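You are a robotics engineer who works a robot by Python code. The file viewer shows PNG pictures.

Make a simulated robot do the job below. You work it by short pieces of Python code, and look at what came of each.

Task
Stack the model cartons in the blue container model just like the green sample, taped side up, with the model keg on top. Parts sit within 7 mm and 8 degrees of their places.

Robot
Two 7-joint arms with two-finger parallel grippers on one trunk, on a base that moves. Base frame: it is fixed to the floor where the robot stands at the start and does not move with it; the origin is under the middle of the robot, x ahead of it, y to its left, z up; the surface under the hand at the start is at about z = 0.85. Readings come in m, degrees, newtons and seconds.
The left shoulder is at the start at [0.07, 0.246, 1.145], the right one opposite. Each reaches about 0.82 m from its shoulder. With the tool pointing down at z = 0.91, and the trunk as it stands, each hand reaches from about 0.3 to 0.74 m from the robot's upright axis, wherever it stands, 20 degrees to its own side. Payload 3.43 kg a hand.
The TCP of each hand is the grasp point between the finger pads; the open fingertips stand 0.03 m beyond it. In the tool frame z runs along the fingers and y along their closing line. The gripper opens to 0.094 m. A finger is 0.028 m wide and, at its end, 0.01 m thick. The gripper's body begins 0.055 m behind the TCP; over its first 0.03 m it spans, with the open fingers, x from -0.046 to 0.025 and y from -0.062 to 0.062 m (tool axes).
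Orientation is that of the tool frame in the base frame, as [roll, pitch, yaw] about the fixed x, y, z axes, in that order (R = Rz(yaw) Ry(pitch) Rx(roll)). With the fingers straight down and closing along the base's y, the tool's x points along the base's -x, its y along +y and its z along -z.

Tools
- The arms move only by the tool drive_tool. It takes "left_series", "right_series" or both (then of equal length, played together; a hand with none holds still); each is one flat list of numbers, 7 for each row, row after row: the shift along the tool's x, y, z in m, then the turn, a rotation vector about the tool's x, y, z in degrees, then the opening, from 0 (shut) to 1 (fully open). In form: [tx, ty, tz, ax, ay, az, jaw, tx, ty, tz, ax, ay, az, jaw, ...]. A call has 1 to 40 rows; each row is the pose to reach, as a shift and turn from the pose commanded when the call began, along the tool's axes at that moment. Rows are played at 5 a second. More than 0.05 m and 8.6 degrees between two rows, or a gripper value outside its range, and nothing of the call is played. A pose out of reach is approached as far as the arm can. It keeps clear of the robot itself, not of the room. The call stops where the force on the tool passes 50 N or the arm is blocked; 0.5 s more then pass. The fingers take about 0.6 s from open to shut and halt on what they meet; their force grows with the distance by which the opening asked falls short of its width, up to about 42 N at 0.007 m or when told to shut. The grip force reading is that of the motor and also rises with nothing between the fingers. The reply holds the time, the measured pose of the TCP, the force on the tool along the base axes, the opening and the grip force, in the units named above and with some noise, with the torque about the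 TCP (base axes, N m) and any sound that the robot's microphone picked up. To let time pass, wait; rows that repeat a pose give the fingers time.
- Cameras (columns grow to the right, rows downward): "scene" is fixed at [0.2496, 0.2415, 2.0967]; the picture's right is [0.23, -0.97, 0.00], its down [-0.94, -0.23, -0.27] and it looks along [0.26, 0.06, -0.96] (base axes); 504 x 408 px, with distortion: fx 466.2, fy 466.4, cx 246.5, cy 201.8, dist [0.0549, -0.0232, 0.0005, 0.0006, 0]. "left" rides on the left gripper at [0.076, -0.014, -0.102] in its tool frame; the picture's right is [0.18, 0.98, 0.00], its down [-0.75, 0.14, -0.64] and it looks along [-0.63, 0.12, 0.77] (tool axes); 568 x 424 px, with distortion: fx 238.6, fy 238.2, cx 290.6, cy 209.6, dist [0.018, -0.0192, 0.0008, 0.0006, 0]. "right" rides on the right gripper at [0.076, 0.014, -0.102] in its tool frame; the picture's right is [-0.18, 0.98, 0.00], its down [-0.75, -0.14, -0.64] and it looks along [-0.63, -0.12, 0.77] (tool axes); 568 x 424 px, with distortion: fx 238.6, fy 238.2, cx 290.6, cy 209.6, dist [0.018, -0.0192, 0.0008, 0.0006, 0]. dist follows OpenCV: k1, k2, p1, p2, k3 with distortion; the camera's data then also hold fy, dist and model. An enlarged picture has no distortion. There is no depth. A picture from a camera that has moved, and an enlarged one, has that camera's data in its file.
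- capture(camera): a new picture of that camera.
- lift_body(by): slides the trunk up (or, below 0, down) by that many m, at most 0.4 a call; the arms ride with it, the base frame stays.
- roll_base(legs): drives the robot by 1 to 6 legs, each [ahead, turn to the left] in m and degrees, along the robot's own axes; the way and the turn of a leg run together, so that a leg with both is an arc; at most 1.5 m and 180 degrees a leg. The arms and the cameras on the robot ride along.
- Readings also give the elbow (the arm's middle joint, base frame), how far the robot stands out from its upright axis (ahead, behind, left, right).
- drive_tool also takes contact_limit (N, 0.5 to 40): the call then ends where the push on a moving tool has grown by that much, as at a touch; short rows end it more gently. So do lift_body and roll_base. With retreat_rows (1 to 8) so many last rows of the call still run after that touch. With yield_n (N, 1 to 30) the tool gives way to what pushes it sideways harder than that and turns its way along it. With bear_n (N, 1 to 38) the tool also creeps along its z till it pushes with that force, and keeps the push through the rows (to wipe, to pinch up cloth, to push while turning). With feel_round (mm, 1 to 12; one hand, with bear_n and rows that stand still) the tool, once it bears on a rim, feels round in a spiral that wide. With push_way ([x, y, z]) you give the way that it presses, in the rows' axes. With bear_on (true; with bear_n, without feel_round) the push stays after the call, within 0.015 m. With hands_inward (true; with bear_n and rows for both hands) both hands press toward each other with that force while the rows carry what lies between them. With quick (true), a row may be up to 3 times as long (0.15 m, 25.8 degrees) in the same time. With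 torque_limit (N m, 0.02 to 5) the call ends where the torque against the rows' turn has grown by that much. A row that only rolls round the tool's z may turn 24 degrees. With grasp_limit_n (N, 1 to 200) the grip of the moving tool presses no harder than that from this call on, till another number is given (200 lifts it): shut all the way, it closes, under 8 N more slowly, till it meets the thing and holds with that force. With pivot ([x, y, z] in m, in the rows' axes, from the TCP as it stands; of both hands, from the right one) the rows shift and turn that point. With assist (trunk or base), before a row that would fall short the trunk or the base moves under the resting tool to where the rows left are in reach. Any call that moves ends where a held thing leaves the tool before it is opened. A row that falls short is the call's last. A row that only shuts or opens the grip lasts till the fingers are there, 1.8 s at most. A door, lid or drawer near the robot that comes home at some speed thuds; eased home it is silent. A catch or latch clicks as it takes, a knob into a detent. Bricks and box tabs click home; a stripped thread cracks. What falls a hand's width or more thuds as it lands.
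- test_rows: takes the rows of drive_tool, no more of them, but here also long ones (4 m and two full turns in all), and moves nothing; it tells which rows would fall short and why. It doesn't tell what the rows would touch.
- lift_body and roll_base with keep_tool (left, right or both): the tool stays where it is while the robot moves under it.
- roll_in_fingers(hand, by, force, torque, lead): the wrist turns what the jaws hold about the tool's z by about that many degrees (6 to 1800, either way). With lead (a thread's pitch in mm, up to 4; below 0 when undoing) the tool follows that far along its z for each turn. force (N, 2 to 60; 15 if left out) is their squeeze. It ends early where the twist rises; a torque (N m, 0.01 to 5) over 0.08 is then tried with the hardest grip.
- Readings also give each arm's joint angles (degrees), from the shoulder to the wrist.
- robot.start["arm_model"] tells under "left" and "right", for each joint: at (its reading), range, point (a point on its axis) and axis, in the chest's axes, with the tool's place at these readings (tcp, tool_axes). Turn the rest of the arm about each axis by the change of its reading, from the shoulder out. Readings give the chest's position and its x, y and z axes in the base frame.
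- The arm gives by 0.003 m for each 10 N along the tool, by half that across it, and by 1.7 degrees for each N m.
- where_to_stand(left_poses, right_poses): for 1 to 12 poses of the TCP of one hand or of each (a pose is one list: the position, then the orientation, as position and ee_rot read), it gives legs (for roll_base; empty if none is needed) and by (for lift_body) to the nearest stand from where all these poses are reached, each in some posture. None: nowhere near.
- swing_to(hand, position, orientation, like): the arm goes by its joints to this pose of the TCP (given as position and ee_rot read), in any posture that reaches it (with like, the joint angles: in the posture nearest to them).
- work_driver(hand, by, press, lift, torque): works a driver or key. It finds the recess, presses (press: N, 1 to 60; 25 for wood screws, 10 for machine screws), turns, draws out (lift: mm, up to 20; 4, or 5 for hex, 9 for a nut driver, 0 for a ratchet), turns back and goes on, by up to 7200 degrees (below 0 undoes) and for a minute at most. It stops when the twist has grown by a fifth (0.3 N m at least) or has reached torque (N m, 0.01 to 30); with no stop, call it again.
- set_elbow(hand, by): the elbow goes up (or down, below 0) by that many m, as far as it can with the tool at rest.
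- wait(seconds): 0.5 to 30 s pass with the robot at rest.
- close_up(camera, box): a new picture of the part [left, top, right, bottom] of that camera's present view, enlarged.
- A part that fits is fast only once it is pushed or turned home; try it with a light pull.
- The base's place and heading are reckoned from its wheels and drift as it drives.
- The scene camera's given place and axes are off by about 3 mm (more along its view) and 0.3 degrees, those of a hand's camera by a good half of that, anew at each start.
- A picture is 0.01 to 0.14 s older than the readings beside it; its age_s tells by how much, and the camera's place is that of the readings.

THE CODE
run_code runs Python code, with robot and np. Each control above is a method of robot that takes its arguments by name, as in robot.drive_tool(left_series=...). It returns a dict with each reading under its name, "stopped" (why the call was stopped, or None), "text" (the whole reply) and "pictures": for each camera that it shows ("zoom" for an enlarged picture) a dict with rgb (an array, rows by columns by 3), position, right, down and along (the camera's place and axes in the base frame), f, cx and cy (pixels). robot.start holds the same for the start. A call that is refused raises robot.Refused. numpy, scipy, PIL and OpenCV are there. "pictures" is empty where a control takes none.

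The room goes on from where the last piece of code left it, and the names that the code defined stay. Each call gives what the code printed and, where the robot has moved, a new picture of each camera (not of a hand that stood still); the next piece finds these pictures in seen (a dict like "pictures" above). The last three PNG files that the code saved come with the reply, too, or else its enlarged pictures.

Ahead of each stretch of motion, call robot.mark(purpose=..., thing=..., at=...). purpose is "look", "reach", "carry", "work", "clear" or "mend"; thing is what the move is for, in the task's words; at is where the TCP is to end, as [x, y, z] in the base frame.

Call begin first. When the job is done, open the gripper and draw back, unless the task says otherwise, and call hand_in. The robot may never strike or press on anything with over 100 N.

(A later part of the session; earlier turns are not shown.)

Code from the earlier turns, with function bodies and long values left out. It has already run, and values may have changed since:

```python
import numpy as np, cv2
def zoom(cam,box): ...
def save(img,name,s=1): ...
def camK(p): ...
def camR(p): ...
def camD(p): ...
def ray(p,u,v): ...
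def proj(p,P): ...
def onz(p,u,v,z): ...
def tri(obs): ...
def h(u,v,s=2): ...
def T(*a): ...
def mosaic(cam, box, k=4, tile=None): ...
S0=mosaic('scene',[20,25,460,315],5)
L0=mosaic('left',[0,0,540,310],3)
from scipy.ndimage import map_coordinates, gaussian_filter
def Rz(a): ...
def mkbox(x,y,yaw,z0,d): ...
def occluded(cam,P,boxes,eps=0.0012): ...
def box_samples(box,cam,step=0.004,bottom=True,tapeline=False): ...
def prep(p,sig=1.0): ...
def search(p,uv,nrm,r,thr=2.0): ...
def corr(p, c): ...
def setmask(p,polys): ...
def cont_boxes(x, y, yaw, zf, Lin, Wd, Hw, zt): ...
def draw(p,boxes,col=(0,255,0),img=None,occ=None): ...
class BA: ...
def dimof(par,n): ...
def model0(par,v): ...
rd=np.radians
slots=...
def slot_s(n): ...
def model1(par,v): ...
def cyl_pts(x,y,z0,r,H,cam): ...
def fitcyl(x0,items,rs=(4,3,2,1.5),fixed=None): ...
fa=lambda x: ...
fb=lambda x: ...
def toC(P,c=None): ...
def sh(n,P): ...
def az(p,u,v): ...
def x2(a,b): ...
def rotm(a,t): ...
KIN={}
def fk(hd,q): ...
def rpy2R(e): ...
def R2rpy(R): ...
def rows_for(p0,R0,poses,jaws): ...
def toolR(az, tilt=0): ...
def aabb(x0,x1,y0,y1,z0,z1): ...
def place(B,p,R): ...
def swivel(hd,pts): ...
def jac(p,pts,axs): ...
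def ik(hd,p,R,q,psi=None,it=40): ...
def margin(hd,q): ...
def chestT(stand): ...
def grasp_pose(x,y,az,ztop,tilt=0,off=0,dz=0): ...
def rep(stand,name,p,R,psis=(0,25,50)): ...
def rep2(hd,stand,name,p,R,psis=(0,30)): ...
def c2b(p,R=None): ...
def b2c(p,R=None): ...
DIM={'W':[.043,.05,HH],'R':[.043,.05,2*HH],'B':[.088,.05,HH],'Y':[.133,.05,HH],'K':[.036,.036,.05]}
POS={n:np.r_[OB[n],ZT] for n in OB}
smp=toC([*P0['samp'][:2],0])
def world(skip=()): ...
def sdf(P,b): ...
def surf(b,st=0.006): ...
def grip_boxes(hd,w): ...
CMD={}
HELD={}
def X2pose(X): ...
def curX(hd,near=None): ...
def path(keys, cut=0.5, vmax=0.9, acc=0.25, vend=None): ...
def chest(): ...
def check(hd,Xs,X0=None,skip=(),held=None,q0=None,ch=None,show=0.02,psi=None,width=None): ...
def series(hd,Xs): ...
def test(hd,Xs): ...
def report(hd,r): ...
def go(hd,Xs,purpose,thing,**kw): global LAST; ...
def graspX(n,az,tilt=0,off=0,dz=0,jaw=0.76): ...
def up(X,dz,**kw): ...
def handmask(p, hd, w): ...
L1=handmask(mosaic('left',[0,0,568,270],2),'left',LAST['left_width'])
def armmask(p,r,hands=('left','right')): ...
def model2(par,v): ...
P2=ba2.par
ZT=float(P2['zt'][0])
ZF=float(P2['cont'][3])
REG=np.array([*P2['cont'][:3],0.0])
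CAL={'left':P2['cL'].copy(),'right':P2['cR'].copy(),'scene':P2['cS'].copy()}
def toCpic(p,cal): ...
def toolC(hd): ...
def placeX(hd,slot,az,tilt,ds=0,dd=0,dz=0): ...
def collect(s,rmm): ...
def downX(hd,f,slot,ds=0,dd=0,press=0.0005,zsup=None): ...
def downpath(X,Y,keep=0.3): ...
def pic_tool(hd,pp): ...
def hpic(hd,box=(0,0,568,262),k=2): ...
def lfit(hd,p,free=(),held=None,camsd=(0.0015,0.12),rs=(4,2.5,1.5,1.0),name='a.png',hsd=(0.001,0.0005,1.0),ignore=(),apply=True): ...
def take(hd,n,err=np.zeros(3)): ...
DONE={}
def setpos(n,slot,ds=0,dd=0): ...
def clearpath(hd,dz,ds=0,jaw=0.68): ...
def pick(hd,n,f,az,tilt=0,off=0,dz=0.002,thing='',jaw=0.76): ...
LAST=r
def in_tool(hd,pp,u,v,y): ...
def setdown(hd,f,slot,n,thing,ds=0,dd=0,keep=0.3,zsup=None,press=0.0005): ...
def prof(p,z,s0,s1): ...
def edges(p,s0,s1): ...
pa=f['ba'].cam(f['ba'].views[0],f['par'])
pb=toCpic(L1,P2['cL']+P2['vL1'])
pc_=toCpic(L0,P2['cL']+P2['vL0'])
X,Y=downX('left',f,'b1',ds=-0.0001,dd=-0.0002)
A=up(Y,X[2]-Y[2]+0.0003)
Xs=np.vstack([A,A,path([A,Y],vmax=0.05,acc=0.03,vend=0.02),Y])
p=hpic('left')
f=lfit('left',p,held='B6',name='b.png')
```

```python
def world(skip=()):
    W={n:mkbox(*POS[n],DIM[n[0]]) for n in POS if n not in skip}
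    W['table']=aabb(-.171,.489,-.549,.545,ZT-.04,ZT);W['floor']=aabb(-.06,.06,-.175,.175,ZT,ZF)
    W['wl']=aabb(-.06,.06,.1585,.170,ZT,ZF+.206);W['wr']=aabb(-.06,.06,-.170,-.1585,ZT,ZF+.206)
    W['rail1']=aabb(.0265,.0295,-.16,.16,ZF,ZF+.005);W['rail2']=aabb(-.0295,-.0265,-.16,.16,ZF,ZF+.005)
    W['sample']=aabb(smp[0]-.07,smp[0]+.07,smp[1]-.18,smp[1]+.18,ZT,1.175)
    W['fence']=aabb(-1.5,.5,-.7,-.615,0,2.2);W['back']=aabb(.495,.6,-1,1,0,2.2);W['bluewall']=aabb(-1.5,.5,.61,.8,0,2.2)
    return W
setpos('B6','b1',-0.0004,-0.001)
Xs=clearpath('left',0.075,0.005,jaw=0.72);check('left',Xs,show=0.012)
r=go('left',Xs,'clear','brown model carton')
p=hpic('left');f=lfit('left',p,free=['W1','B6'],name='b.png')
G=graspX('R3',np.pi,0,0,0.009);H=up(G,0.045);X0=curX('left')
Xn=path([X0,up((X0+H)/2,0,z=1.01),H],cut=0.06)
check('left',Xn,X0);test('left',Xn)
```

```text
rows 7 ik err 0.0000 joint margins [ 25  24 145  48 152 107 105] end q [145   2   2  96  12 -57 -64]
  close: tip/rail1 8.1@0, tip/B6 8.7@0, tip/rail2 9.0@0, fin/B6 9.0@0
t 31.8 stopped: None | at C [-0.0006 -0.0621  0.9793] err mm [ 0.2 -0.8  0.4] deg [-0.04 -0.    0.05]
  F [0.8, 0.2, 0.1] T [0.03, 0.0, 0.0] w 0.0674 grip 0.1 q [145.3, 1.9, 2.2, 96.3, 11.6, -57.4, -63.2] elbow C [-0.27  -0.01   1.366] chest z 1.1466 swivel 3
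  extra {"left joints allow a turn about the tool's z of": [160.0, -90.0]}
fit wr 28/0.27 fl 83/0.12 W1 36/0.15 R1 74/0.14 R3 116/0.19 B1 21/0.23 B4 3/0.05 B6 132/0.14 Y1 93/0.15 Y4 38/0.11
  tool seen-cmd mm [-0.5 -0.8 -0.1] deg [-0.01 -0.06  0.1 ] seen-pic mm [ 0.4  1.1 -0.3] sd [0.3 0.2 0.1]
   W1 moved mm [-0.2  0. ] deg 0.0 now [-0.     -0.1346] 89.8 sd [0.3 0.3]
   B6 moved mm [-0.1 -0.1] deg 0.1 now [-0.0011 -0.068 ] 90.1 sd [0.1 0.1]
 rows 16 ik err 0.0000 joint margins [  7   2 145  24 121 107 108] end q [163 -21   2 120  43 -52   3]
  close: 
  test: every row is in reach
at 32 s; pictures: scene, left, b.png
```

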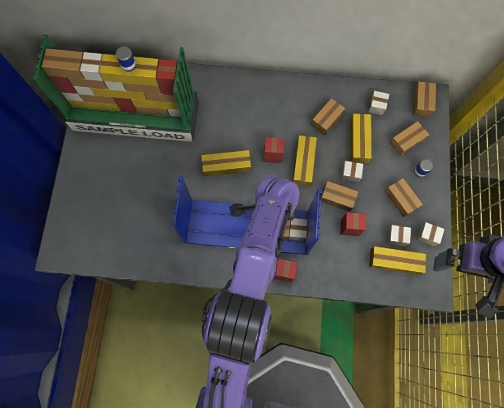

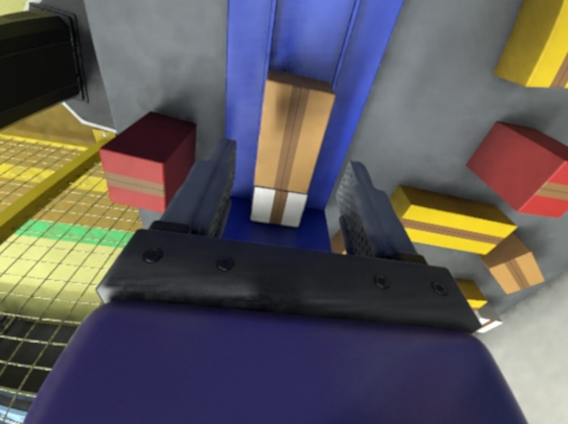

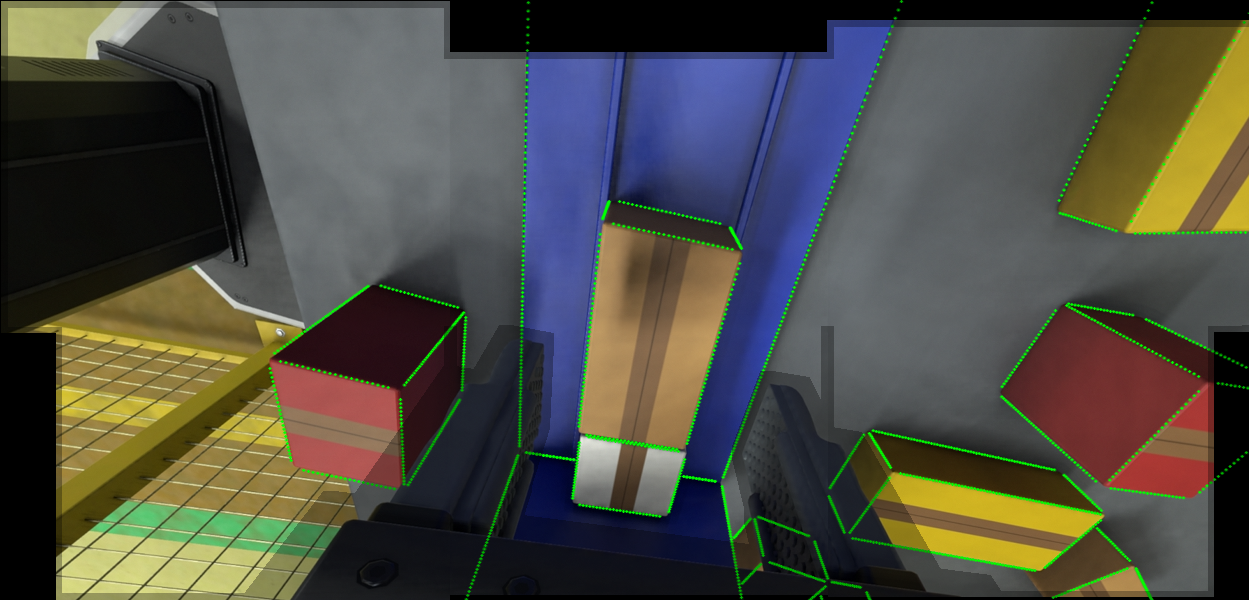

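```python
pa=f['ba'].cam(f['ba'].views[0],f['par'])
for z_ in(0.2,0.25,0.3):
    print(z_,[c2b(onz(pa,*c,z_)).round(3) for c in[(230,255),(195,88),(100,52),(235,303)]])
r=go('left',Xn,'reach','red model carton')
p=hpic('left');f=lfit('left',p,free=['R3'])
```

```text
0.2 [array([-0.108, -0.136,  0.2  ]), array([-0.108,  0.099,  0.2  ]), array([-0.222,  0.1  ,  0.2  ]), array([-0.116, -0.226,  0.2  ])]
0.25 [array([-0.073, -0.11 ,  0.25 ]), array([-0.073,  0.111,  0.25 ]), array([-0.18 ,  0.112,  0.25 ]), array([-0.081, -0.195,  0.25 ])]
0.3 [array([-0.038, -0.085,  0.3  ]), array([-0.039,  0.124,  0.3  ]), array([-0.139,  0.125,  0.3  ]), array([-0.046, -0.164,  0.3  ])]
t 35.3 stopped: None | at C [-0.1134 -0.1099  0.9839] err mm [-0.5 -1.2  0.6] deg [ 0.18 -0.22 -0.22]
  F [-0.2, -0.4, -0.1] T [-0.02, -0.03, 0.0] w 0.0715 grip 0.1 q [162.2, -10.3, 7.2, 120.5, 23.5, -47.4, 16.1] elbow C [-0.351 -0.065  1.409] chest z 1.1472 swivel -8
  extra {"left joints allow a turn about the tool's z of": [270.0, -30.0]}
fit wl 39/0.09 wr 16/0.20 fl 7/0.08 W1 30/0.19 W4 45/0.23 R2 26/0.32 R3 128/0.09 B5 15/0.22 B6 12/0.12 Y3 72/0.31
  tool seen-cmd mm [-0.6 -0.1  0.3] deg [ 0.11 -0.23 -0.22] seen-pic mm [-1.2  1.2  0.4] sd [0.3 0.3 0.1]
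   R3 moved mm [0.1 0.1] deg 0.1 now [-0.1129 -0.1087] -5.6 sd [0.2 0.2]
at 35 s; pictures: scene, left, a.png
```

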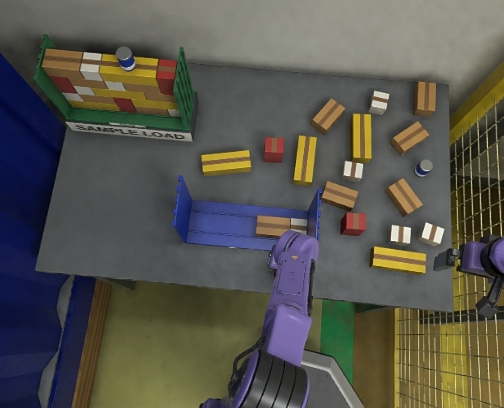

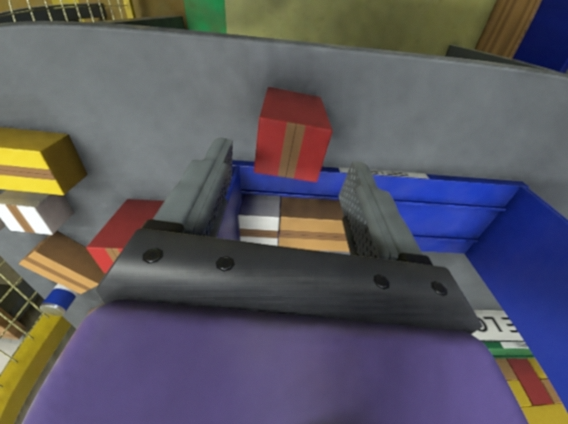

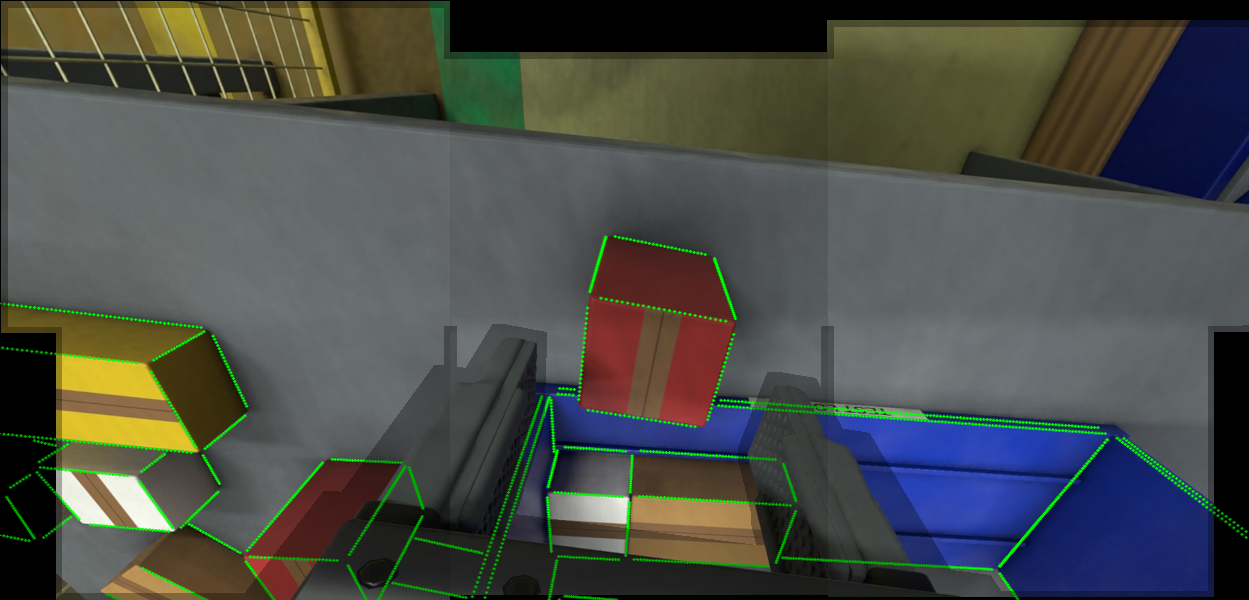

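```python
r=pick('left','R3',f,np.pi,dz=0.009,thing='red model carton')
assert r['stopped'] is None and 0.046<r['left_width']<0.055
p=hpic('left');f=lfit('left',p,held='R3',hsd=(0.002,0.0005,0.5),name='b.png')
PL=placeX('left','r1',np.pi/2,0,ds=-0.0005);X0=curX('left',np.pi)
Hv=up(PL,0.009,s=PL[1]+0.004)
Xs=path([X0,up(X0,0.06),up(Hv,0.045,s=Hv[1]+0.012),Hv],cut=[0.04,0.03],vend=0.12)
check('left',Xs,X0,skip=['R3'],held=HELD['left'],width=0.05);test('left',Xs)
```

```text
t 38.6 stopped: None | at C [-0.1126 -0.1081  0.9371] err mm [-0.3  0.4 -1. ] deg [ 0.18 -0.22 -0.3 ]
  F [0.3, 0.9, -0.5] T [0.0, 0.0, 0.01] w 0.0493 grip 20.5 q [154.8, -10.9, 6.9, 120.5, 21.9, -38.8, 13.1] elbow C [-0.318 -0.071  1.394] chest z 1.1472 swivel -7
  extra {'left_mean force': [0.08, 0.04, -0.01], 'right_mean force': [0.09, 0.04, -0.07], "left joints allow a turn about the tool's z of": [260.0, -30.0]}
fit wl 20/0.03 W1 6/0.08 W4 21/0.16 R2 14/0.13 B5 5/0.29 Y3 40/0.27 held 91/0.06
  tool seen-cmd mm [-0.1 -1.5 -0.8] deg [ 0.27 -0.17 -0.21] seen-pic mm [-0.6  0.7 -0.4] sd [0.5 0.5 0.2]
   held delta mm [0.4 0.4 0.4] deg [ 0.15 -0.28  0.23] | centre [-0.1128 -0.1101] underside 0.8491 yaw 174.38 up [ 0.13 -0.14]
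 rows 19 ik err 0.0000 joint margins [  9  12 140  24 141 101 117] end q [143  21   6  97 -13 -58 -55]
  close: held/table -0.0@0, held/rail1 4.1@18, held/rail2 4.2@18, held/B6 6.0@18, held/floor 8.8@18
  test: every row is in reach
at 39 s; pictures: scene, left, b.png
```

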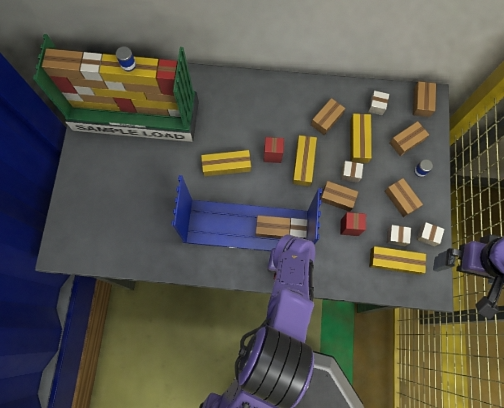

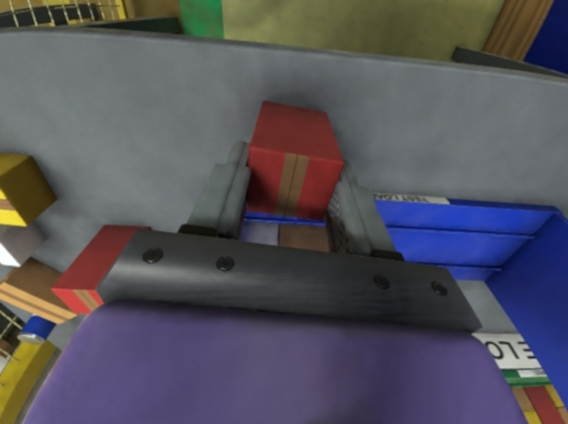

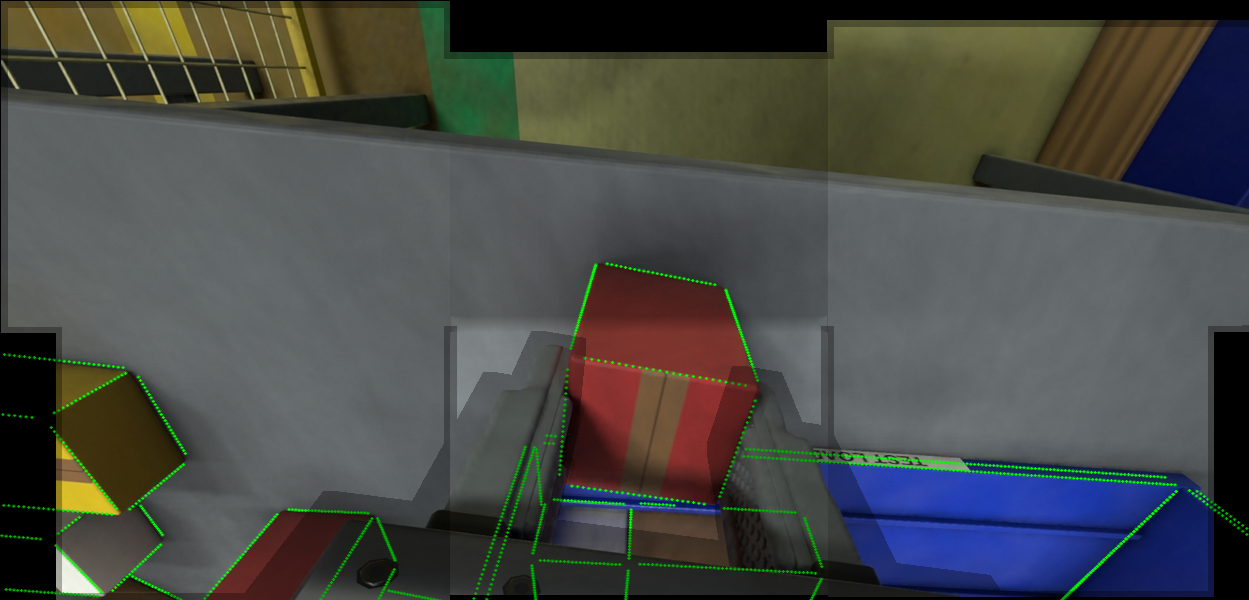

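```python
Xs=path([X0,up(X0,0.08),up(Hv,0.06,s=Hv[1]+0.012),Hv],cut=[0.04,0.03],vend=0.12)
r=go('left',Xs,'carry','red model carton')
p=hpic('left');f=lfit('left',p,held='R3')
X,Y=downX('left',f,'r1',ds=-0.0008)
```

```text
t 42.8 stopped: None | at C [0.0003 0.0033 0.9593] err mm [-0.1  0.2  0.5] deg [ 0.   -0.1   0.26]
  F [0.6, -0.7, -2.3] T [0.0, 0.02, 0.03] w 0.0493 grip 19.7 q [143.5, 21.7, 6.9, 97.6, -13.3, -57.9, -54.2] elbow C [-0.258  0.084  1.347] chest z 1.1472 swivel 21
  extra {"left joints allow a turn about the tool's z of": [150.0, -210.0]}
fit fl 82/0.13 R1 79/0.12 B6 14/0.19 Y1 14/0.04 Y4 71/0.27 held 91/0.08
  tool seen-cmd mm [-0.3 -0.1 -0.3] deg [0.02 0.02 0.21] seen-pic mm [-0.4  0.3  1.1] sd [0.3 0.4 0.3]
   held delta mm [0.1 0.1 0.2] deg [ 0.32 -0.13 -0.11] | centre [-0.0004  0.0035] underside 0.8705 yaw 90.32 up [ 0.49 -0.43]
  shift mm [ 0.4 -4.  -9.4] turn [-0.32  0.43]
at 43 s; pictures: scene, left, a.png
```

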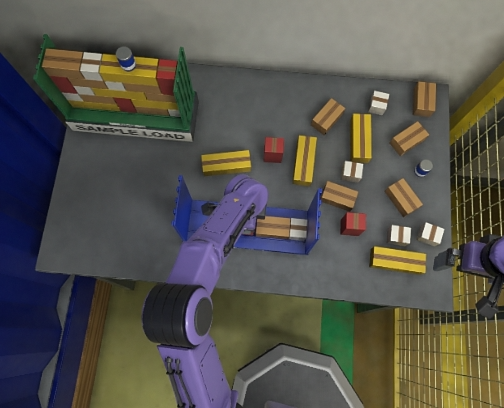

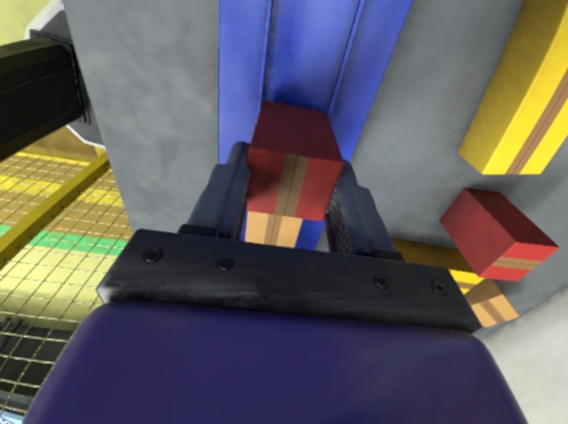

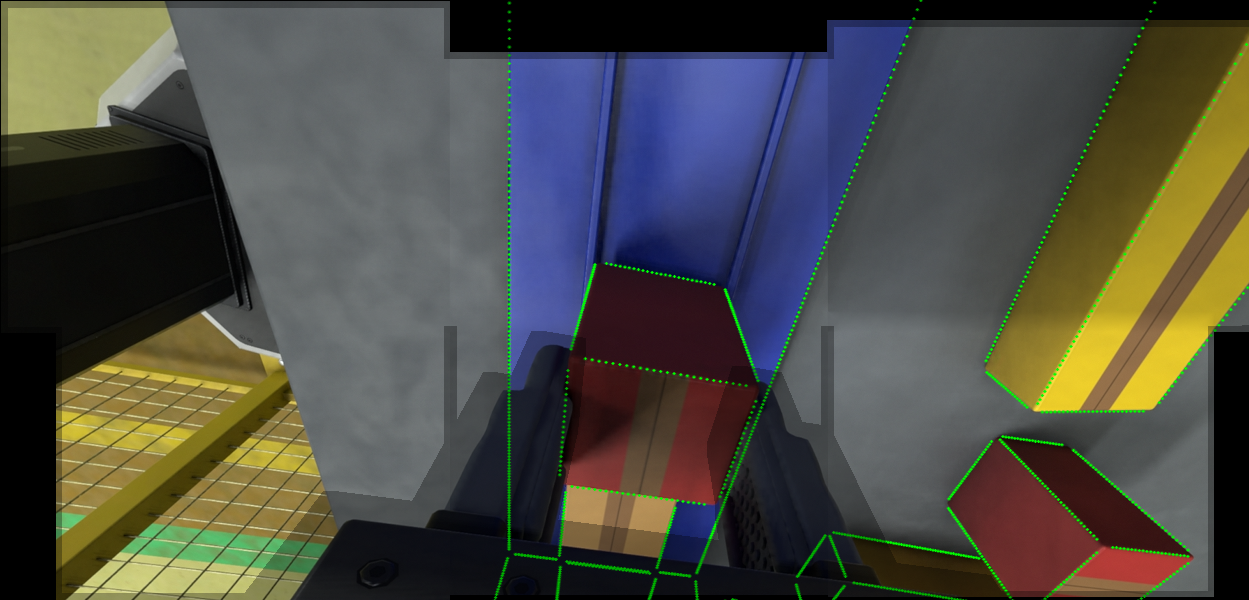

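```python
def resync(hd,f0,f1):
    # after a stop by contact the commanded pose lies where the tool got to: take its height from the picture
    p,R=CMD[hd];CMD[hd]=(p+[0,0,f1['err'][2]-f0['err'][2]],R)
f0=f
r,f=setdown('left',f,'r1','R3','red model carton',ds=0.0,dd=-0.0004)
```

```text
shift mm [-0.  -3.2 -9.4] turn [-0.32  0.43]
t 44.3 stopped: None | at C [-0.0003  0.0001  0.9483] err mm [-0.7  0.2 -1.1] deg [-0.17 -0.1   0.19]
  F [0.1, -0.6, 0.4] T [-0.01, -0.01, -0.02] w 0.0493 grip 19.7 q [142.3, 21.9, 7.3, 97.7, -13.9, -56.4, -54.9] elbow C [-0.257  0.083  1.342] chest z 1.1472 swivel 22
  extra {'left_mean force': [0.0, -0.39, -0.38], 'right_mean force': [-0.41, -0.46, -0.24], "left joints allow a turn about the tool's z of": [150.0, -220.0]}
fit fl 74/0.15 R1 71/0.10 B6 12/0.15 Y1 15/0.04 Y4 60/0.29 held 90/0.08
  tool seen-cmd mm [-0.8  0.4  0. ] deg [-0.05 -0.1  -0.01] seen-pic mm [ 0.7 -0.3  0.1] sd [0.3 0.4 0.3]
   held delta mm [0.1 0.1 0.2] deg [ 0.    0.15 -0.36] | centre [-0.0009  0.0005] underside 0.8616 yaw 89.42 up [0.38 0.21]
at 44 s; pictures: scene, left, b.png
```

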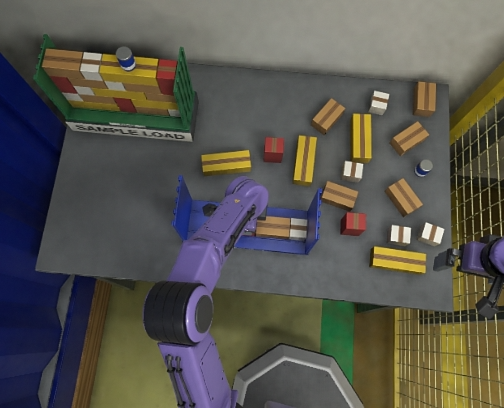

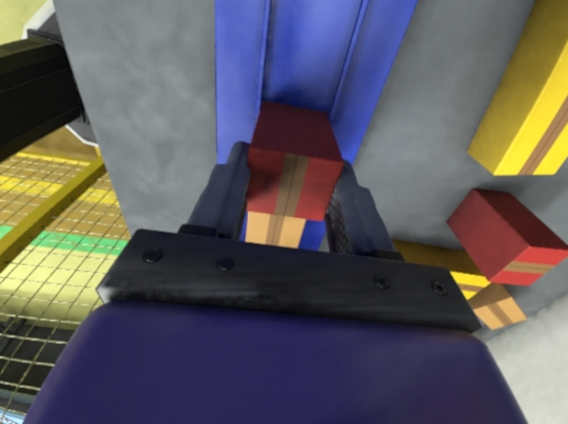

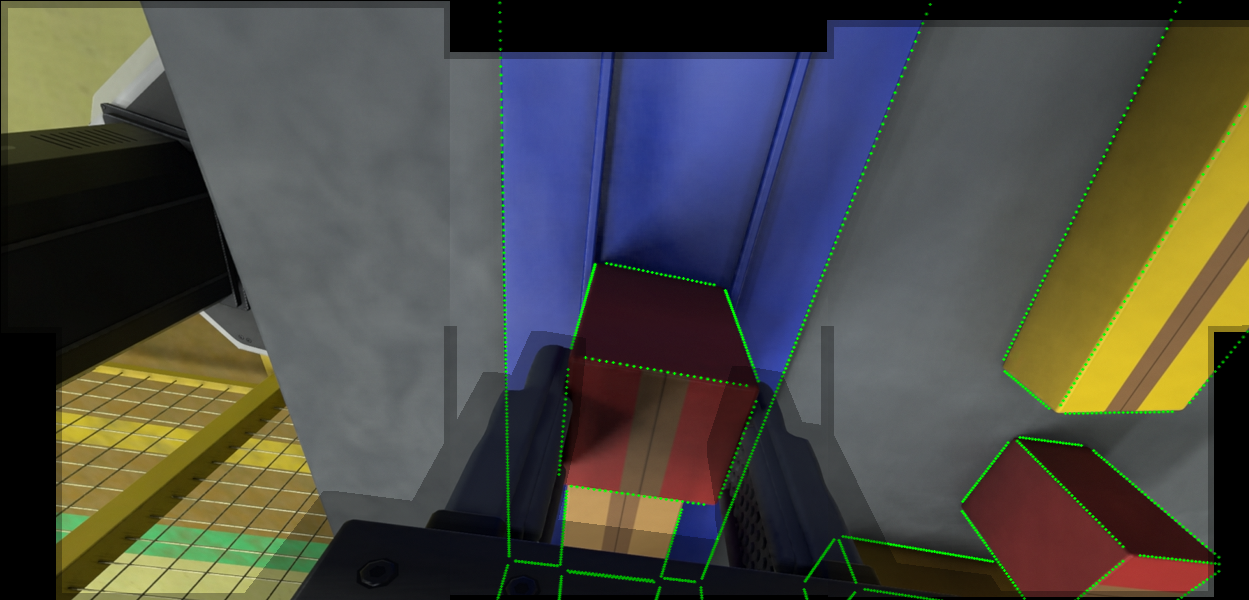

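```python
setpos('R3','r1',0.0005,-0.0009)
def feas(stand,p,R,psis=(-15,0,15,30,45)):
    c,Rc=chestT(stand);W=p-R[:,2]*.19;S=c+Rc@KIN['right']['pt'][1];dist=np.linalg.norm(W-S)
    if dist>0.612 or dist<0.26: return dist,[]
    q=np.array([135,15,0,95,0,-50,40.]);q,_=ik('right',Rc.T@(W-c)-[0,0,.19],toolR(np.pi),q,rd(15));ok=[]
    for ps in psis:
        q2,e=ik('right',Rc.T@(p-c),Rc.T@R,q,rd(ps),it=25);q2[6]=(q2[6]+180)%360-180
        if e<1e-3 and margin('right',q2).min()>5: ok.append(ps)
    return dist,ok
def poses():
    out={}
    for n in POS:
        if n in DONE.values(): continue
        a=(POS[n][2]+np.pi/2+.3)%np.pi+np.pi/2-.3
        if n=='Y3': a=rd(267)
        out[n]=X2pose(up(graspX(n,a,0,0,0.009),0.03))
    for n,(k,c,w,r) in slots.items():
        if n in DONE: continue
        out[n]=grasp_pose(0,slot_s(n),np.pi/2 if n=='y2' else -np.pi/2,ZF+r*.04+(0.08 if k=='R' else .04)+0.05,rd(22) if n=='w2' else 0)
    out['overwall']=(np.array([0.03,-0.165,1.16]),toolR(-np.pi*.6));out['keg']=(np.array([0,-0.045,1.16]),toolR(-np.pi*.6))
    return out
PS=poses()
def show(stand):
    c,Rc=chestT(stand);print('stand',np.round(stand,3),'deg',round(np.degrees(stand[2])),'shoulder',(c+Rc@KIN['right']['pt'][1]).round(3))
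    print('  '+'  '.join('%s %.2f %s'%(n,d,('%d..%d'%(ok[0],ok[-1]) if ok else 'NO')) for n,(d,ok) in ((n,feas(stand,*v)) for n,v in PS.items())))
for s_ in[(-0.45,-0.16,rd(25),1.147),(-0.45,-0.16,rd(25),1.22),(-0.42,-0.12,rd(12),1.147),(-0.42,-0.12,rd(12),1.22),(-0.48,-0.18,rd(32),1.2),(-0.35,-0.11,rd(25),1.147),(-0.35,-0.11,rd(25),1.22),(-0.385,-0.12,rd(35),1.2)]: show(s_)
```

```text
stand [-0.45  -0.16   0.436  1.147] deg 25 shoulder [-0.283 -0.354  1.147]
  W2 0.68 NO  W3 0.47 -15..45  W4 0.30 -15..0  W5 0.34 -15..0  R1 0.58 -15..45  R2 0.32 -15..0  B1 0.64 NO  B2 0.72 NO  B3 0.58 -15..45  B4 0.41 -15..15  B5 0.41 -15..30  Y1 0.53 -15..45  Y2 0.57 -15..45  Y3 0.23 NO  Y4 0.63 NO  K 0.50 -15..45  y1 0.53 15..45  w2 0.50 15..45  b2 0.51 15..45  y2 0.39 0..15  r3 0.58 30..45  w3 0.53 15..45  y3 0.46 0..45  b3 0.38 15..45  b4a 0.52 0..45  w4 0.47 0..45  b4b 0.42 15..45  r4 0.39 45..45  b5 0.57 15..45  w5 0.51 0..45  y5 0.45 15..45  overwall 0.42 45..45  keg 0.47 15..45
stand [-0.45  -0.16   0.436  1.22 ] deg 25 shoulder [-0.283 -0.354  1.22 ]
  W2 0.69 NO  W3 0.48 -15..45  W4 0.32 -15..15  W5 0.35 -15..15  R1 0.59 -15..45  R2 0.32 -15..45  B1 0.65 NO  B2 0.72 NO  B3 0.59 -15..45  B4 0.42 -15..15  B5 0.42 -15..45  Y1 0.54 -15..45  Y2 0.58 -15..45  Y3 0.25 NO  Y4 0.63 NO  K 0.51 -15..45  y1 0.53 30..45  w2 0.50 15..45  b2 0.51 15..45  y2 0.39 0..45  r3 0.57 30..45  w3 0.53 15..45  y3 0.45 0..45  b3 0.37 0..45  b4a 0.51 15..45  w4 0.45 0..45  b4b 0.40 0..45  r4 0.37 30..45  b5 0.55 15..45  w5 0.50 0..45  y5 0.43 0..45  overwall 0.39 45..45  keg 0.44 0..45
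stand [-0.42  -0.12   0.209  1.147] deg 12 shoulder [-0.3   -0.346  1.147]
  W2 0.70 NO  W3 0.49 -15..45  W4 0.32 -15..15  W5 0.35 -15..15  R1 0.59 0..45  R2 0.33 -15..45  B1 0.66 NO  B2 0.73 NO  B3 0.60 -15..45  B4 0.42 -15..30  B5 0.43 -15..45  Y1 0.54 -15..45  Y2 0.59 -15..45  Y3 0.25 NO  Y4 0.64 NO  K 0.52 -15..45  y1 0.53 30..45  w2 0.50 15..45  b2 0.51 30..45  y2 0.40 0..15  r3 0.58 NO  w3 0.54 30..45  y3 0.46 0..45  b3 0.39 15..45  b4a 0.52 15..45  w4 0.47 0..45  b4b 0.43 15..45  r4 0.40 30..45  b5 0.57 30..45  w5 0.52 15..45  y5 0.45 15..45  overwall 0.43 30..45  keg 0.47 15..45
stand [-0.42  -0.12   0.209  1.22 ] deg 12 shoulder [-0.3   -0.346  1.22 ]
  W2 0.71 NO  W3 0.50 -15..45  W4 0.33 -15..45  W5 0.37 -15..30  R1 0.60 0..45  R2 0.34 -15..45  B1 0.67 NO  B2 0.74 NO  B3 0.61 -15..45  B4 0.43 -15..15  B5 0.44 -15..45  Y1 0.55 0..45  Y2 0.60 -15..45  Y3 0.27 NO  Y4 0.64 NO  K 0.53 -15..45  y1 0.54 45..45  w2 0.51 30..45  b2 0.51 30..45  y2 0.40 0..15  r3 0.57 NO  w3 0.53 30..45  y3 0.46 15..45  b3 0.38 0..45  b4a 0.51 30..45  w4 0.46 15..45  b4b 0.41 0..45  r4 0.38 15..45  b5 0.55 30..45  w5 0.50 15..45  y5 0.43 0..45  overwall 0.40 30..45  keg 0.44 0..45
stand [-0.48  -0.18   0.559  1.2  ] deg 32 shoulder [-0.29  -0.352  1.2  ]
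  W2 0.69 NO  W3 0.48 -15..45  W4 0.32 -15..15  W5 0.35 -15..0  R1 0.59 -15..45  R2 0.33 -15..30  B1 0.66 NO  B2 0.73 NO  B3 0.60 -15..45  B4 0.42 -15..15  B5 0.42 -15..30  Y1 0.54 -15..45  Y2 0.58 -15..45  Y3 0.25 NO  Y4 0.64 NO  K 0.52 -15..45  y1 0.53 15..45  w2 0.50 0..45  b2 0.51 0..45  y2 0.39 0..15  r3 0.57 15..45  w3 0.53 0..45  y3 0.46 0..45  b3 0.38 -15..45  b4a 0.51 0..45  w4 0.46 0..45  b4b 0.41 -15..45  r4 0.38 30..45  b5 0.56 0..45  w5 0.50 0..45  y5 0.43 -15..45  overwall 0.40 NO  keg 0.45 0..45
stand [-0.35  -0.11   0.436  1.147] deg 25 shoulder [-0.183 -0.304  1.147]
  W2 0.58 -15..45  W3 0.37 -15..45  W4 0.22 NO  W5 0.28 NO  R1 0.47 -15..45  R2 0.21 NO  B1 0.54 -15..45  B2 0.63 NO  B3 0.49 -15..45  B4 0.30 -15..15  B5 0.32 -15..0  Y1 0.42 -15..45  Y2 0.47 -15..45  Y3 0.16 NO  Y4 0.52 0..30  K 0.42 -15..15  y1 0.43 15..45  w2 0.41 0..45  b2 0.42 0..45  y2 0.28 45..45  r3 0.49 15..45  w3 0.44 0..45  y3 0.36 15..45  b3 0.27 NO  b4a 0.43 15..45  w4 0.37 30..45  b4b 0.32 45..45  r4 0.29 NO  b5 0.48 0..45  w5 0.42 15..45  y5 0.35 45..45  overwall 0.32 NO  keg 0.38 45..45
stand [-0.35  -0.11   0.436  1.22 ] deg 25 shoulder [-0.183 -0.304  1.22 ]
  W2 0.59 -15..45  W3 0.38 -15..45  W4 0.24 NO  W5 0.29 -15..0  R1 0.48 -15..45  R2 0.22 NO  B1 0.54 -15..45  B2 0.64 NO  B3 0.50 -15..45  B4 0.31 -15..45  B5 0.34 -15..15  Y1 0.43 -15..45  Y2 0.48 -15..45  Y3 0.19 NO  Y4 0.53 15..30  K 0.43 -15..15  y1 0.44 15..45  w2 0.41 15..45  b2 0.42 15..45  y2 0.28 0..45  r3 0.48 15..45  w3 0.43 15..45  y3 0.35 0..45  b3 0.26 NO  b4a 0.42 0..45  w4 0.36 15..45  b4b 0.30 30..45  r4 0.26 NO  b5 0.46 0..45  w5 0.40 15..45  y5 0.33 30..45  overwall 0.29 NO  keg 0.34 30..45
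stand [-0.385 -0.12   0.611  1.2  ] deg 35 shoulder [-0.186 -0.282  1.2  ]
  W2 0.59 -15..45  W3 0.38 -15..30  W4 0.25 NO  W5 0.30 -15..-15  R1 0.47 -15..45  R2 0.22 NO  B1 0.54 -15..45  B2 0.64 NO  B3 0.51 -15..30  B4 0.31 -15..15  B5 0.34 -15..0  Y1 0.42 -15..45  Y2 0.48 -15..45  Y3 0.19 NO  Y4 0.51 0..30  K 0.44 -15..0  y1 0.42 0..45  w2 0.39 0..45  b2 0.40 0..45  y2 0.27 NO  r3 0.46 0..45  w3 0.42 0..45  y3 0.34 0..45  b3 0.25 NO  b4a 0.40 0..45  w4 0.34 15..45  b4b 0.29 45..45  r4 0.26 NO  b5 0.45 0..45  w5 0.39 15..45  y5 0.32 45..45  overwall 0.29 NO  keg 0.34 45..45
at 44 s; pictures: none, as the robot has not moved
```

```python
X=curX('left');O=up(X,0,jaw=0.72)
E=up(O,0,d=-0.075,s=0.04,z=1.15)
Xs=np.vstack([O,path([O,up(O,0.11),E],cut=0.06)])
check('left',Xs,show=0.012);test('left',Xs)
r=go('left',Xs,'clear','red model carton')
p=hpic('left');f=lfit('left',p,free=['W1','B6','R3'])
G=graspX('Y3',rd(267),0,0.004,0.009,jaw=0.64);H=up(G,0.04);X0=curX('right',np.pi)
Xn=path([X0,up(G,0.16),H],cut=0.12)
check('right',Xn,X0,show=0.06);test('right',Xn);check('right',path([H,G]),H)
```

```text
rows 10 ik err 0.0000 joint margins [ -6  45 139  39 150  76 117] end q [176  25   2 105   0 -88 -49]
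  close: tip/R3 7.5@0, fin/R3 11.0@0
  test: every row is in reach
t 47.1 stopped: None | at C [-0.0757  0.0397  1.1507] err mm [-0.7 -0.3  0.7] deg [ 0.03 -0.   -0.11]
  F [-0.3, -0.3, -0.2] T [0.03, -0.03, 0.02] w 0.067 grip 0.0 q [170.1, 49.6, 22.5, 104.7, -15.5, -105.9, -23.2] elbow C [-0.367  0.207  1.336] chest z 1.1463 swivel 58
  extra {"left joints allow a turn about the tool's z of": [200.0, -190.0]}
fit wl 38/0.08 wr 32/0.45 fl 44/0.29 W1 43/0.18 R1 99/0.15 R3 91/0.16 B6 55/0.24 Y1 66/0.16 Y4 95/0.32
  tool seen-cmd mm [-0.3 -0.4  1. ] deg [ 0.04 -0.09 -0.14] seen-pic mm [-0.7 -0.6  0.9] sd [0.5 0.5 0.3]
   W1 moved mm [ 0.2 -0.8] deg 0.1 now [ 0.0002 -0.1353] 90.0 sd [0.3 0.3]
   B6 moved mm [ 0.3 -2.3] deg -0.4 now [-0.0009 -0.0703] 89.7 sd [0.2 0.4]
   R3 moved mm [ 0.5 -0.5] deg -0.0 now [-0.0004  0.    ] 90.0 sd [0.2 0.2]
 rows 18 ik err 0.0000 joint margins [  3  31 106  51 132  69 120] end q [125  16  40  92 -32 -68 -28]
  close: upper/fence -29.8@14, fore/fence -14.8@14, tip/W4 19.6@17, tip/Y3 19.7@17, tip/W5 47.5@17, fin/W4 49.0@17, fin/Y3 49.3@17, tip/table 58.8@17
  test: every row is in reach
 rows 5 ik err 0.0000 joint margins [ 44  37 107  52 129  97 143] end q [122  14  38  91 -35 -62 -29]
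  close: upper/fence -24.0@0, fore/fence -9.0@0, tip/W4 4.7@2, tip/Y3 5.1@2, fin/W4 9.0@4, fin/Y3 10.3@4, tip/table 18.8@4
at 47 s; pictures: scene, left, a.png
```

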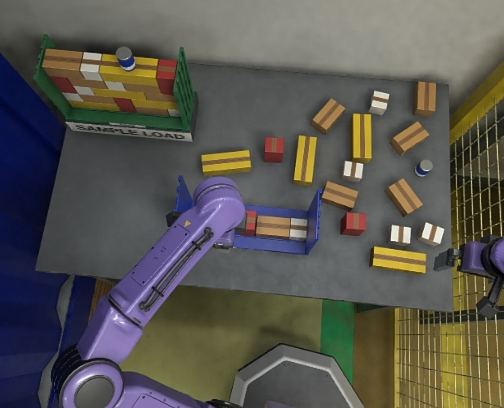

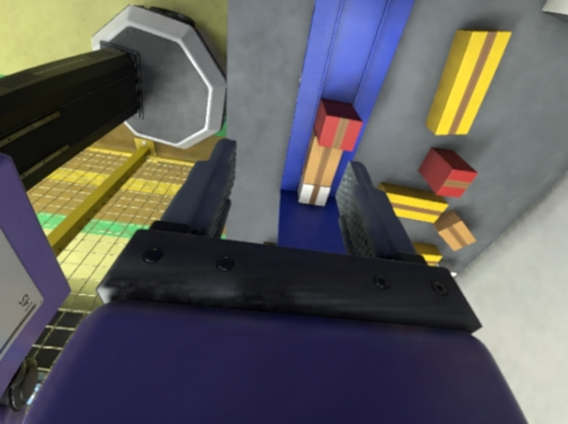

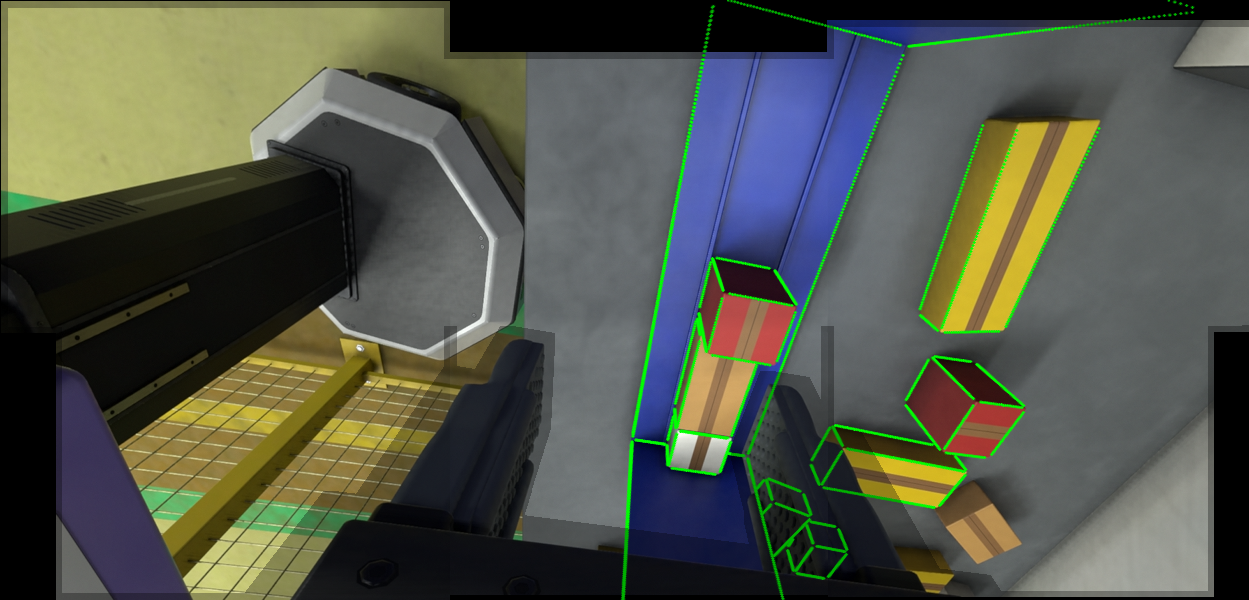

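```python
POS['B6'][:3]=[-0.001,-0.068,np.pi/2];POS['W1'][:3]=[0.0001,-0.1347,np.pi/2];POS['R3'][:3]=[-0.0006,0.0002,np.pi/2]
SCN_C=lambda m:(lambda q:dict(q,position=Rz(P2['cont'][2]).T@(q['position']-[P2['cont'][0],P2['cont'][1],0]),**{k:Rz(P2['cont'][2]).T@q[k] for k in('right','down','along')}))(corr(m,CAL['scene']))
def body(fn,purpose,thing,at,**kw):
    global LAST
    a=LAST;robot.mark(purpose=purpose,thing=thing,at=[round(float(x),4) for x in at]);r=fn(**kw);LAST=r
    x0,y0,h0=a['robot x, y, heading'];x1,y1,h1=r['robot x, y, heading']
    hd0=np.arctan2(a['chest axes'][0][1],a['chest axes'][0][0]);hd1=np.arctan2(r['chest axes'][0][1],r['chest axes'][0][0])
    M=Rz(hd1-hd0) if 'legs' in kw else np.eye(3)
    for hd in CMD:
        p,R=CMD[hd];c0=np.array(a['chest position']);c1=np.array(r['chest position'])
        CMD[hd]=(c1+M@(p-c0),M@R);report(hd,r)
    print('base',r['robot x, y, heading'],'C',b2c([x1,y1,0])[:2],'heading %.1f'%np.degrees(hd1-REG[2]),r['stands out']);return r
pr=np.array(LAST['right_position'])
r=body(robot.lift_body,'reach','yellow model carton',pr+[0,0,0.09],by=0.09)
r=body(robot.roll_base,'reach','yellow model carton',Rz(rd(39))@(pr+[0,0,0.09]),legs=[[0,39]])
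```

```text
t 48.9 stopped: None | at C [-0.0748  0.0401  1.2379] err mm [-0.6 -1.4 -0.4] deg [-0.07  0.1  -0.11]
  F [0.5, 0.9, -0.6] T [0.02, 0.01, 0.01] w 0.067 grip 0.1 q [169.6, 50.3, 23.2, 104.8, -15.9, -106.5, -22.6] elbow C [-0.363  0.209  1.42 ] chest z 1.2346 swivel 59
t 48.9 stopped: None | at C [-0.114  -0.4383  1.2836] err mm [-0.7 -2.1 -0.4] deg [0.01 0.1  0.  ]
  F [-0.4, -0.8, 0.1] T [-0.03, 0.02, 0.03] w 0.094 grip 0.1 q [166.9, 7.9, 23.3, 92.1, 15.9, -94.5, 52.2] elbow C [-0.437 -0.524  1.513] chest z 1.2346 swivel 14
base [-0.0009, 0.0011, -0.1] C [-0.5608 -0.2276] heading -7.9 [0.531, 0.272, 0.541, 0.339]
t 51.3 stopped: None | at C [-0.3512  0.2858  1.2399] err mm [0.2 1.2 1.3] deg [-0.12  0.03 -0.11]
  F [0.3, 0.2, 0.4] T [-0.02, -0.02, 0.04] w 0.067 grip 0.0 q [169.2, 50.9, 23.9, 104.7, -16.0, -107.1, -22.0] elbow C [-0.685  0.236  1.42 ] chest z 1.2349 swivel 60
t 51.3 stopped: None | at C [-0.0808 -0.1133  1.2843] err mm [ 1.  -1.6  0. ] deg [-0.  -0.   0.1]
  F [-0.8, 0.9, 0.2] T [0.01, 0.01, 0.0] w 0.094 grip 0.0 q [166.9, 7.9, 23.2, 92.0, 16.0, -94.7, 52.3] elbow C [-0.279 -0.383  1.51 ] chest z 1.2349 swivel 14
base [0.0004, 0.0023, 38.9] C [-0.5594 -0.2266] heading 31.0 [0.531, 0.272, 0.542, 0.34]
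at 51 s; pictures: scene, right, left
```

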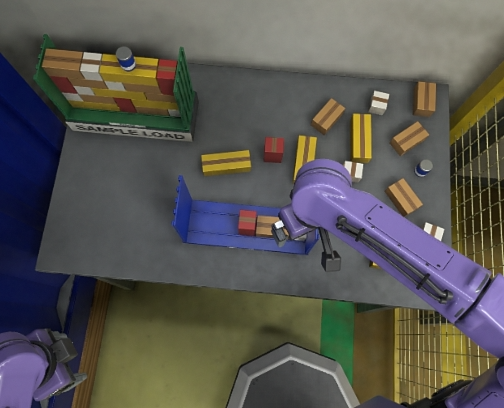

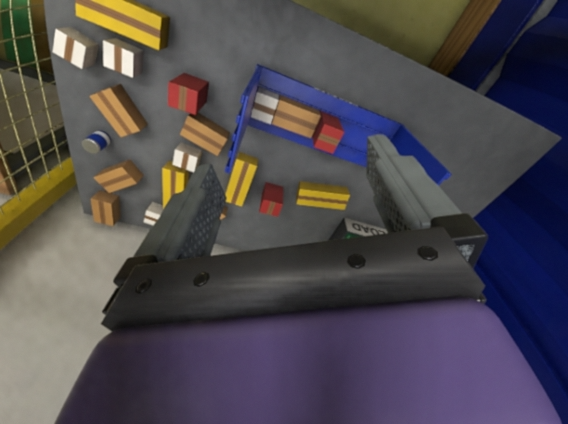

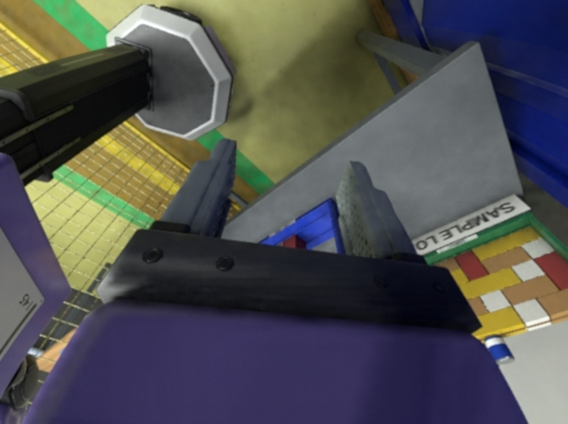

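```python
def reregister(hd,box=(0,0,568,262)):
    global REG
    p=hpic(hd,box);f=lfit(hd,p,camsd=(0.006,0.6),rs=(12,8,5,3,2,1.2))
    (t2,R2),(t1,R1)=f['tool'],p['tool'];M=R2@R1.T;a=np.arctan2(M[1,0]-M[0,1],M[0,0]+M[1,1])
    # true C = Rz(a)(x-t1)+t2 ; keep the height
    tb=c2b(t1);REG[2]-=a;o=tb-Rz(REG[2])@t2;REG[:2]=o[:2];print('REG',REG,'yaw fix %.2f'%np.degrees(a));return f
f=reregister('right')
def measC(hd): return b2c(*pic_tool(hd,zoom(hd,[200,70,400,250])))
print(curX('right',np.pi),measC('right')[0])
G=graspX('Y3',rd(267),0,0.004,0.009,jaw=0.64);H=up(G,0.04);X0=curX('right',np.pi)
Xn=path([X0,up(G,0.25),H],cut=0.15)
q=check('right',Xn,X0,show=0.06);test('right',Xn);check('right',path([H,G]),H,q0=q)
```

```text
fit wl 27/0.55 fl 54/0.37 W1 49/0.27 W3 47/0.37 W4 75/0.21 W5 75/0.27 R1 99/0.17 R2 99/0.20 R3 68/0.36 B4 74/0.13 B5 68/0.26 B6 51/0.15 Y1 82/0.27 Y2 30/0.37 Y3 123/0.14 Y4 129/0.39
  tool seen-cmd mm [1.2 0.7 1. ] deg [0.09 0.19 0.08] seen-pic mm [ 0.5  1.8 -0.5] sd [0.4 0.5 0.2]
REG [0.5232 0.3019 0.136  0.    ] yaw fix 0.14
[-0.0813 -0.1098  1.2843  3.6844  0.      1.    ] [-0.0806 -0.111   1.2858]
 rows 16 ik err 0.0000 joint margins [-30  31 109  13  90  69 120] end q [190  73 -38 127 -74 -69  -7]
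  close: upper/fence -90.0@15, fore/fence -75.0@15, tip/W4 19.6@15, tip/Y3 19.7@15, tip/W5 47.5@15, fin/W4 49.0@15, fin/Y3 49.3@15, tip/table 58.8@15
  test: every row is in reach
 rows 5 ik err 0.0000 joint margins [-20  67 108  17  83  95 165] end q [187  80 -39 124 -81 -68  -5]
  close: upper/fence -91.1@4, fore/fence -76.1@4, tip/W4 4.7@2, tip/Y3 5.1@2, fin/W4 9.0@4, fin/Y3 10.3@4, tip/table 18.8@4
at 51 s; pictures: scene, a.png
```

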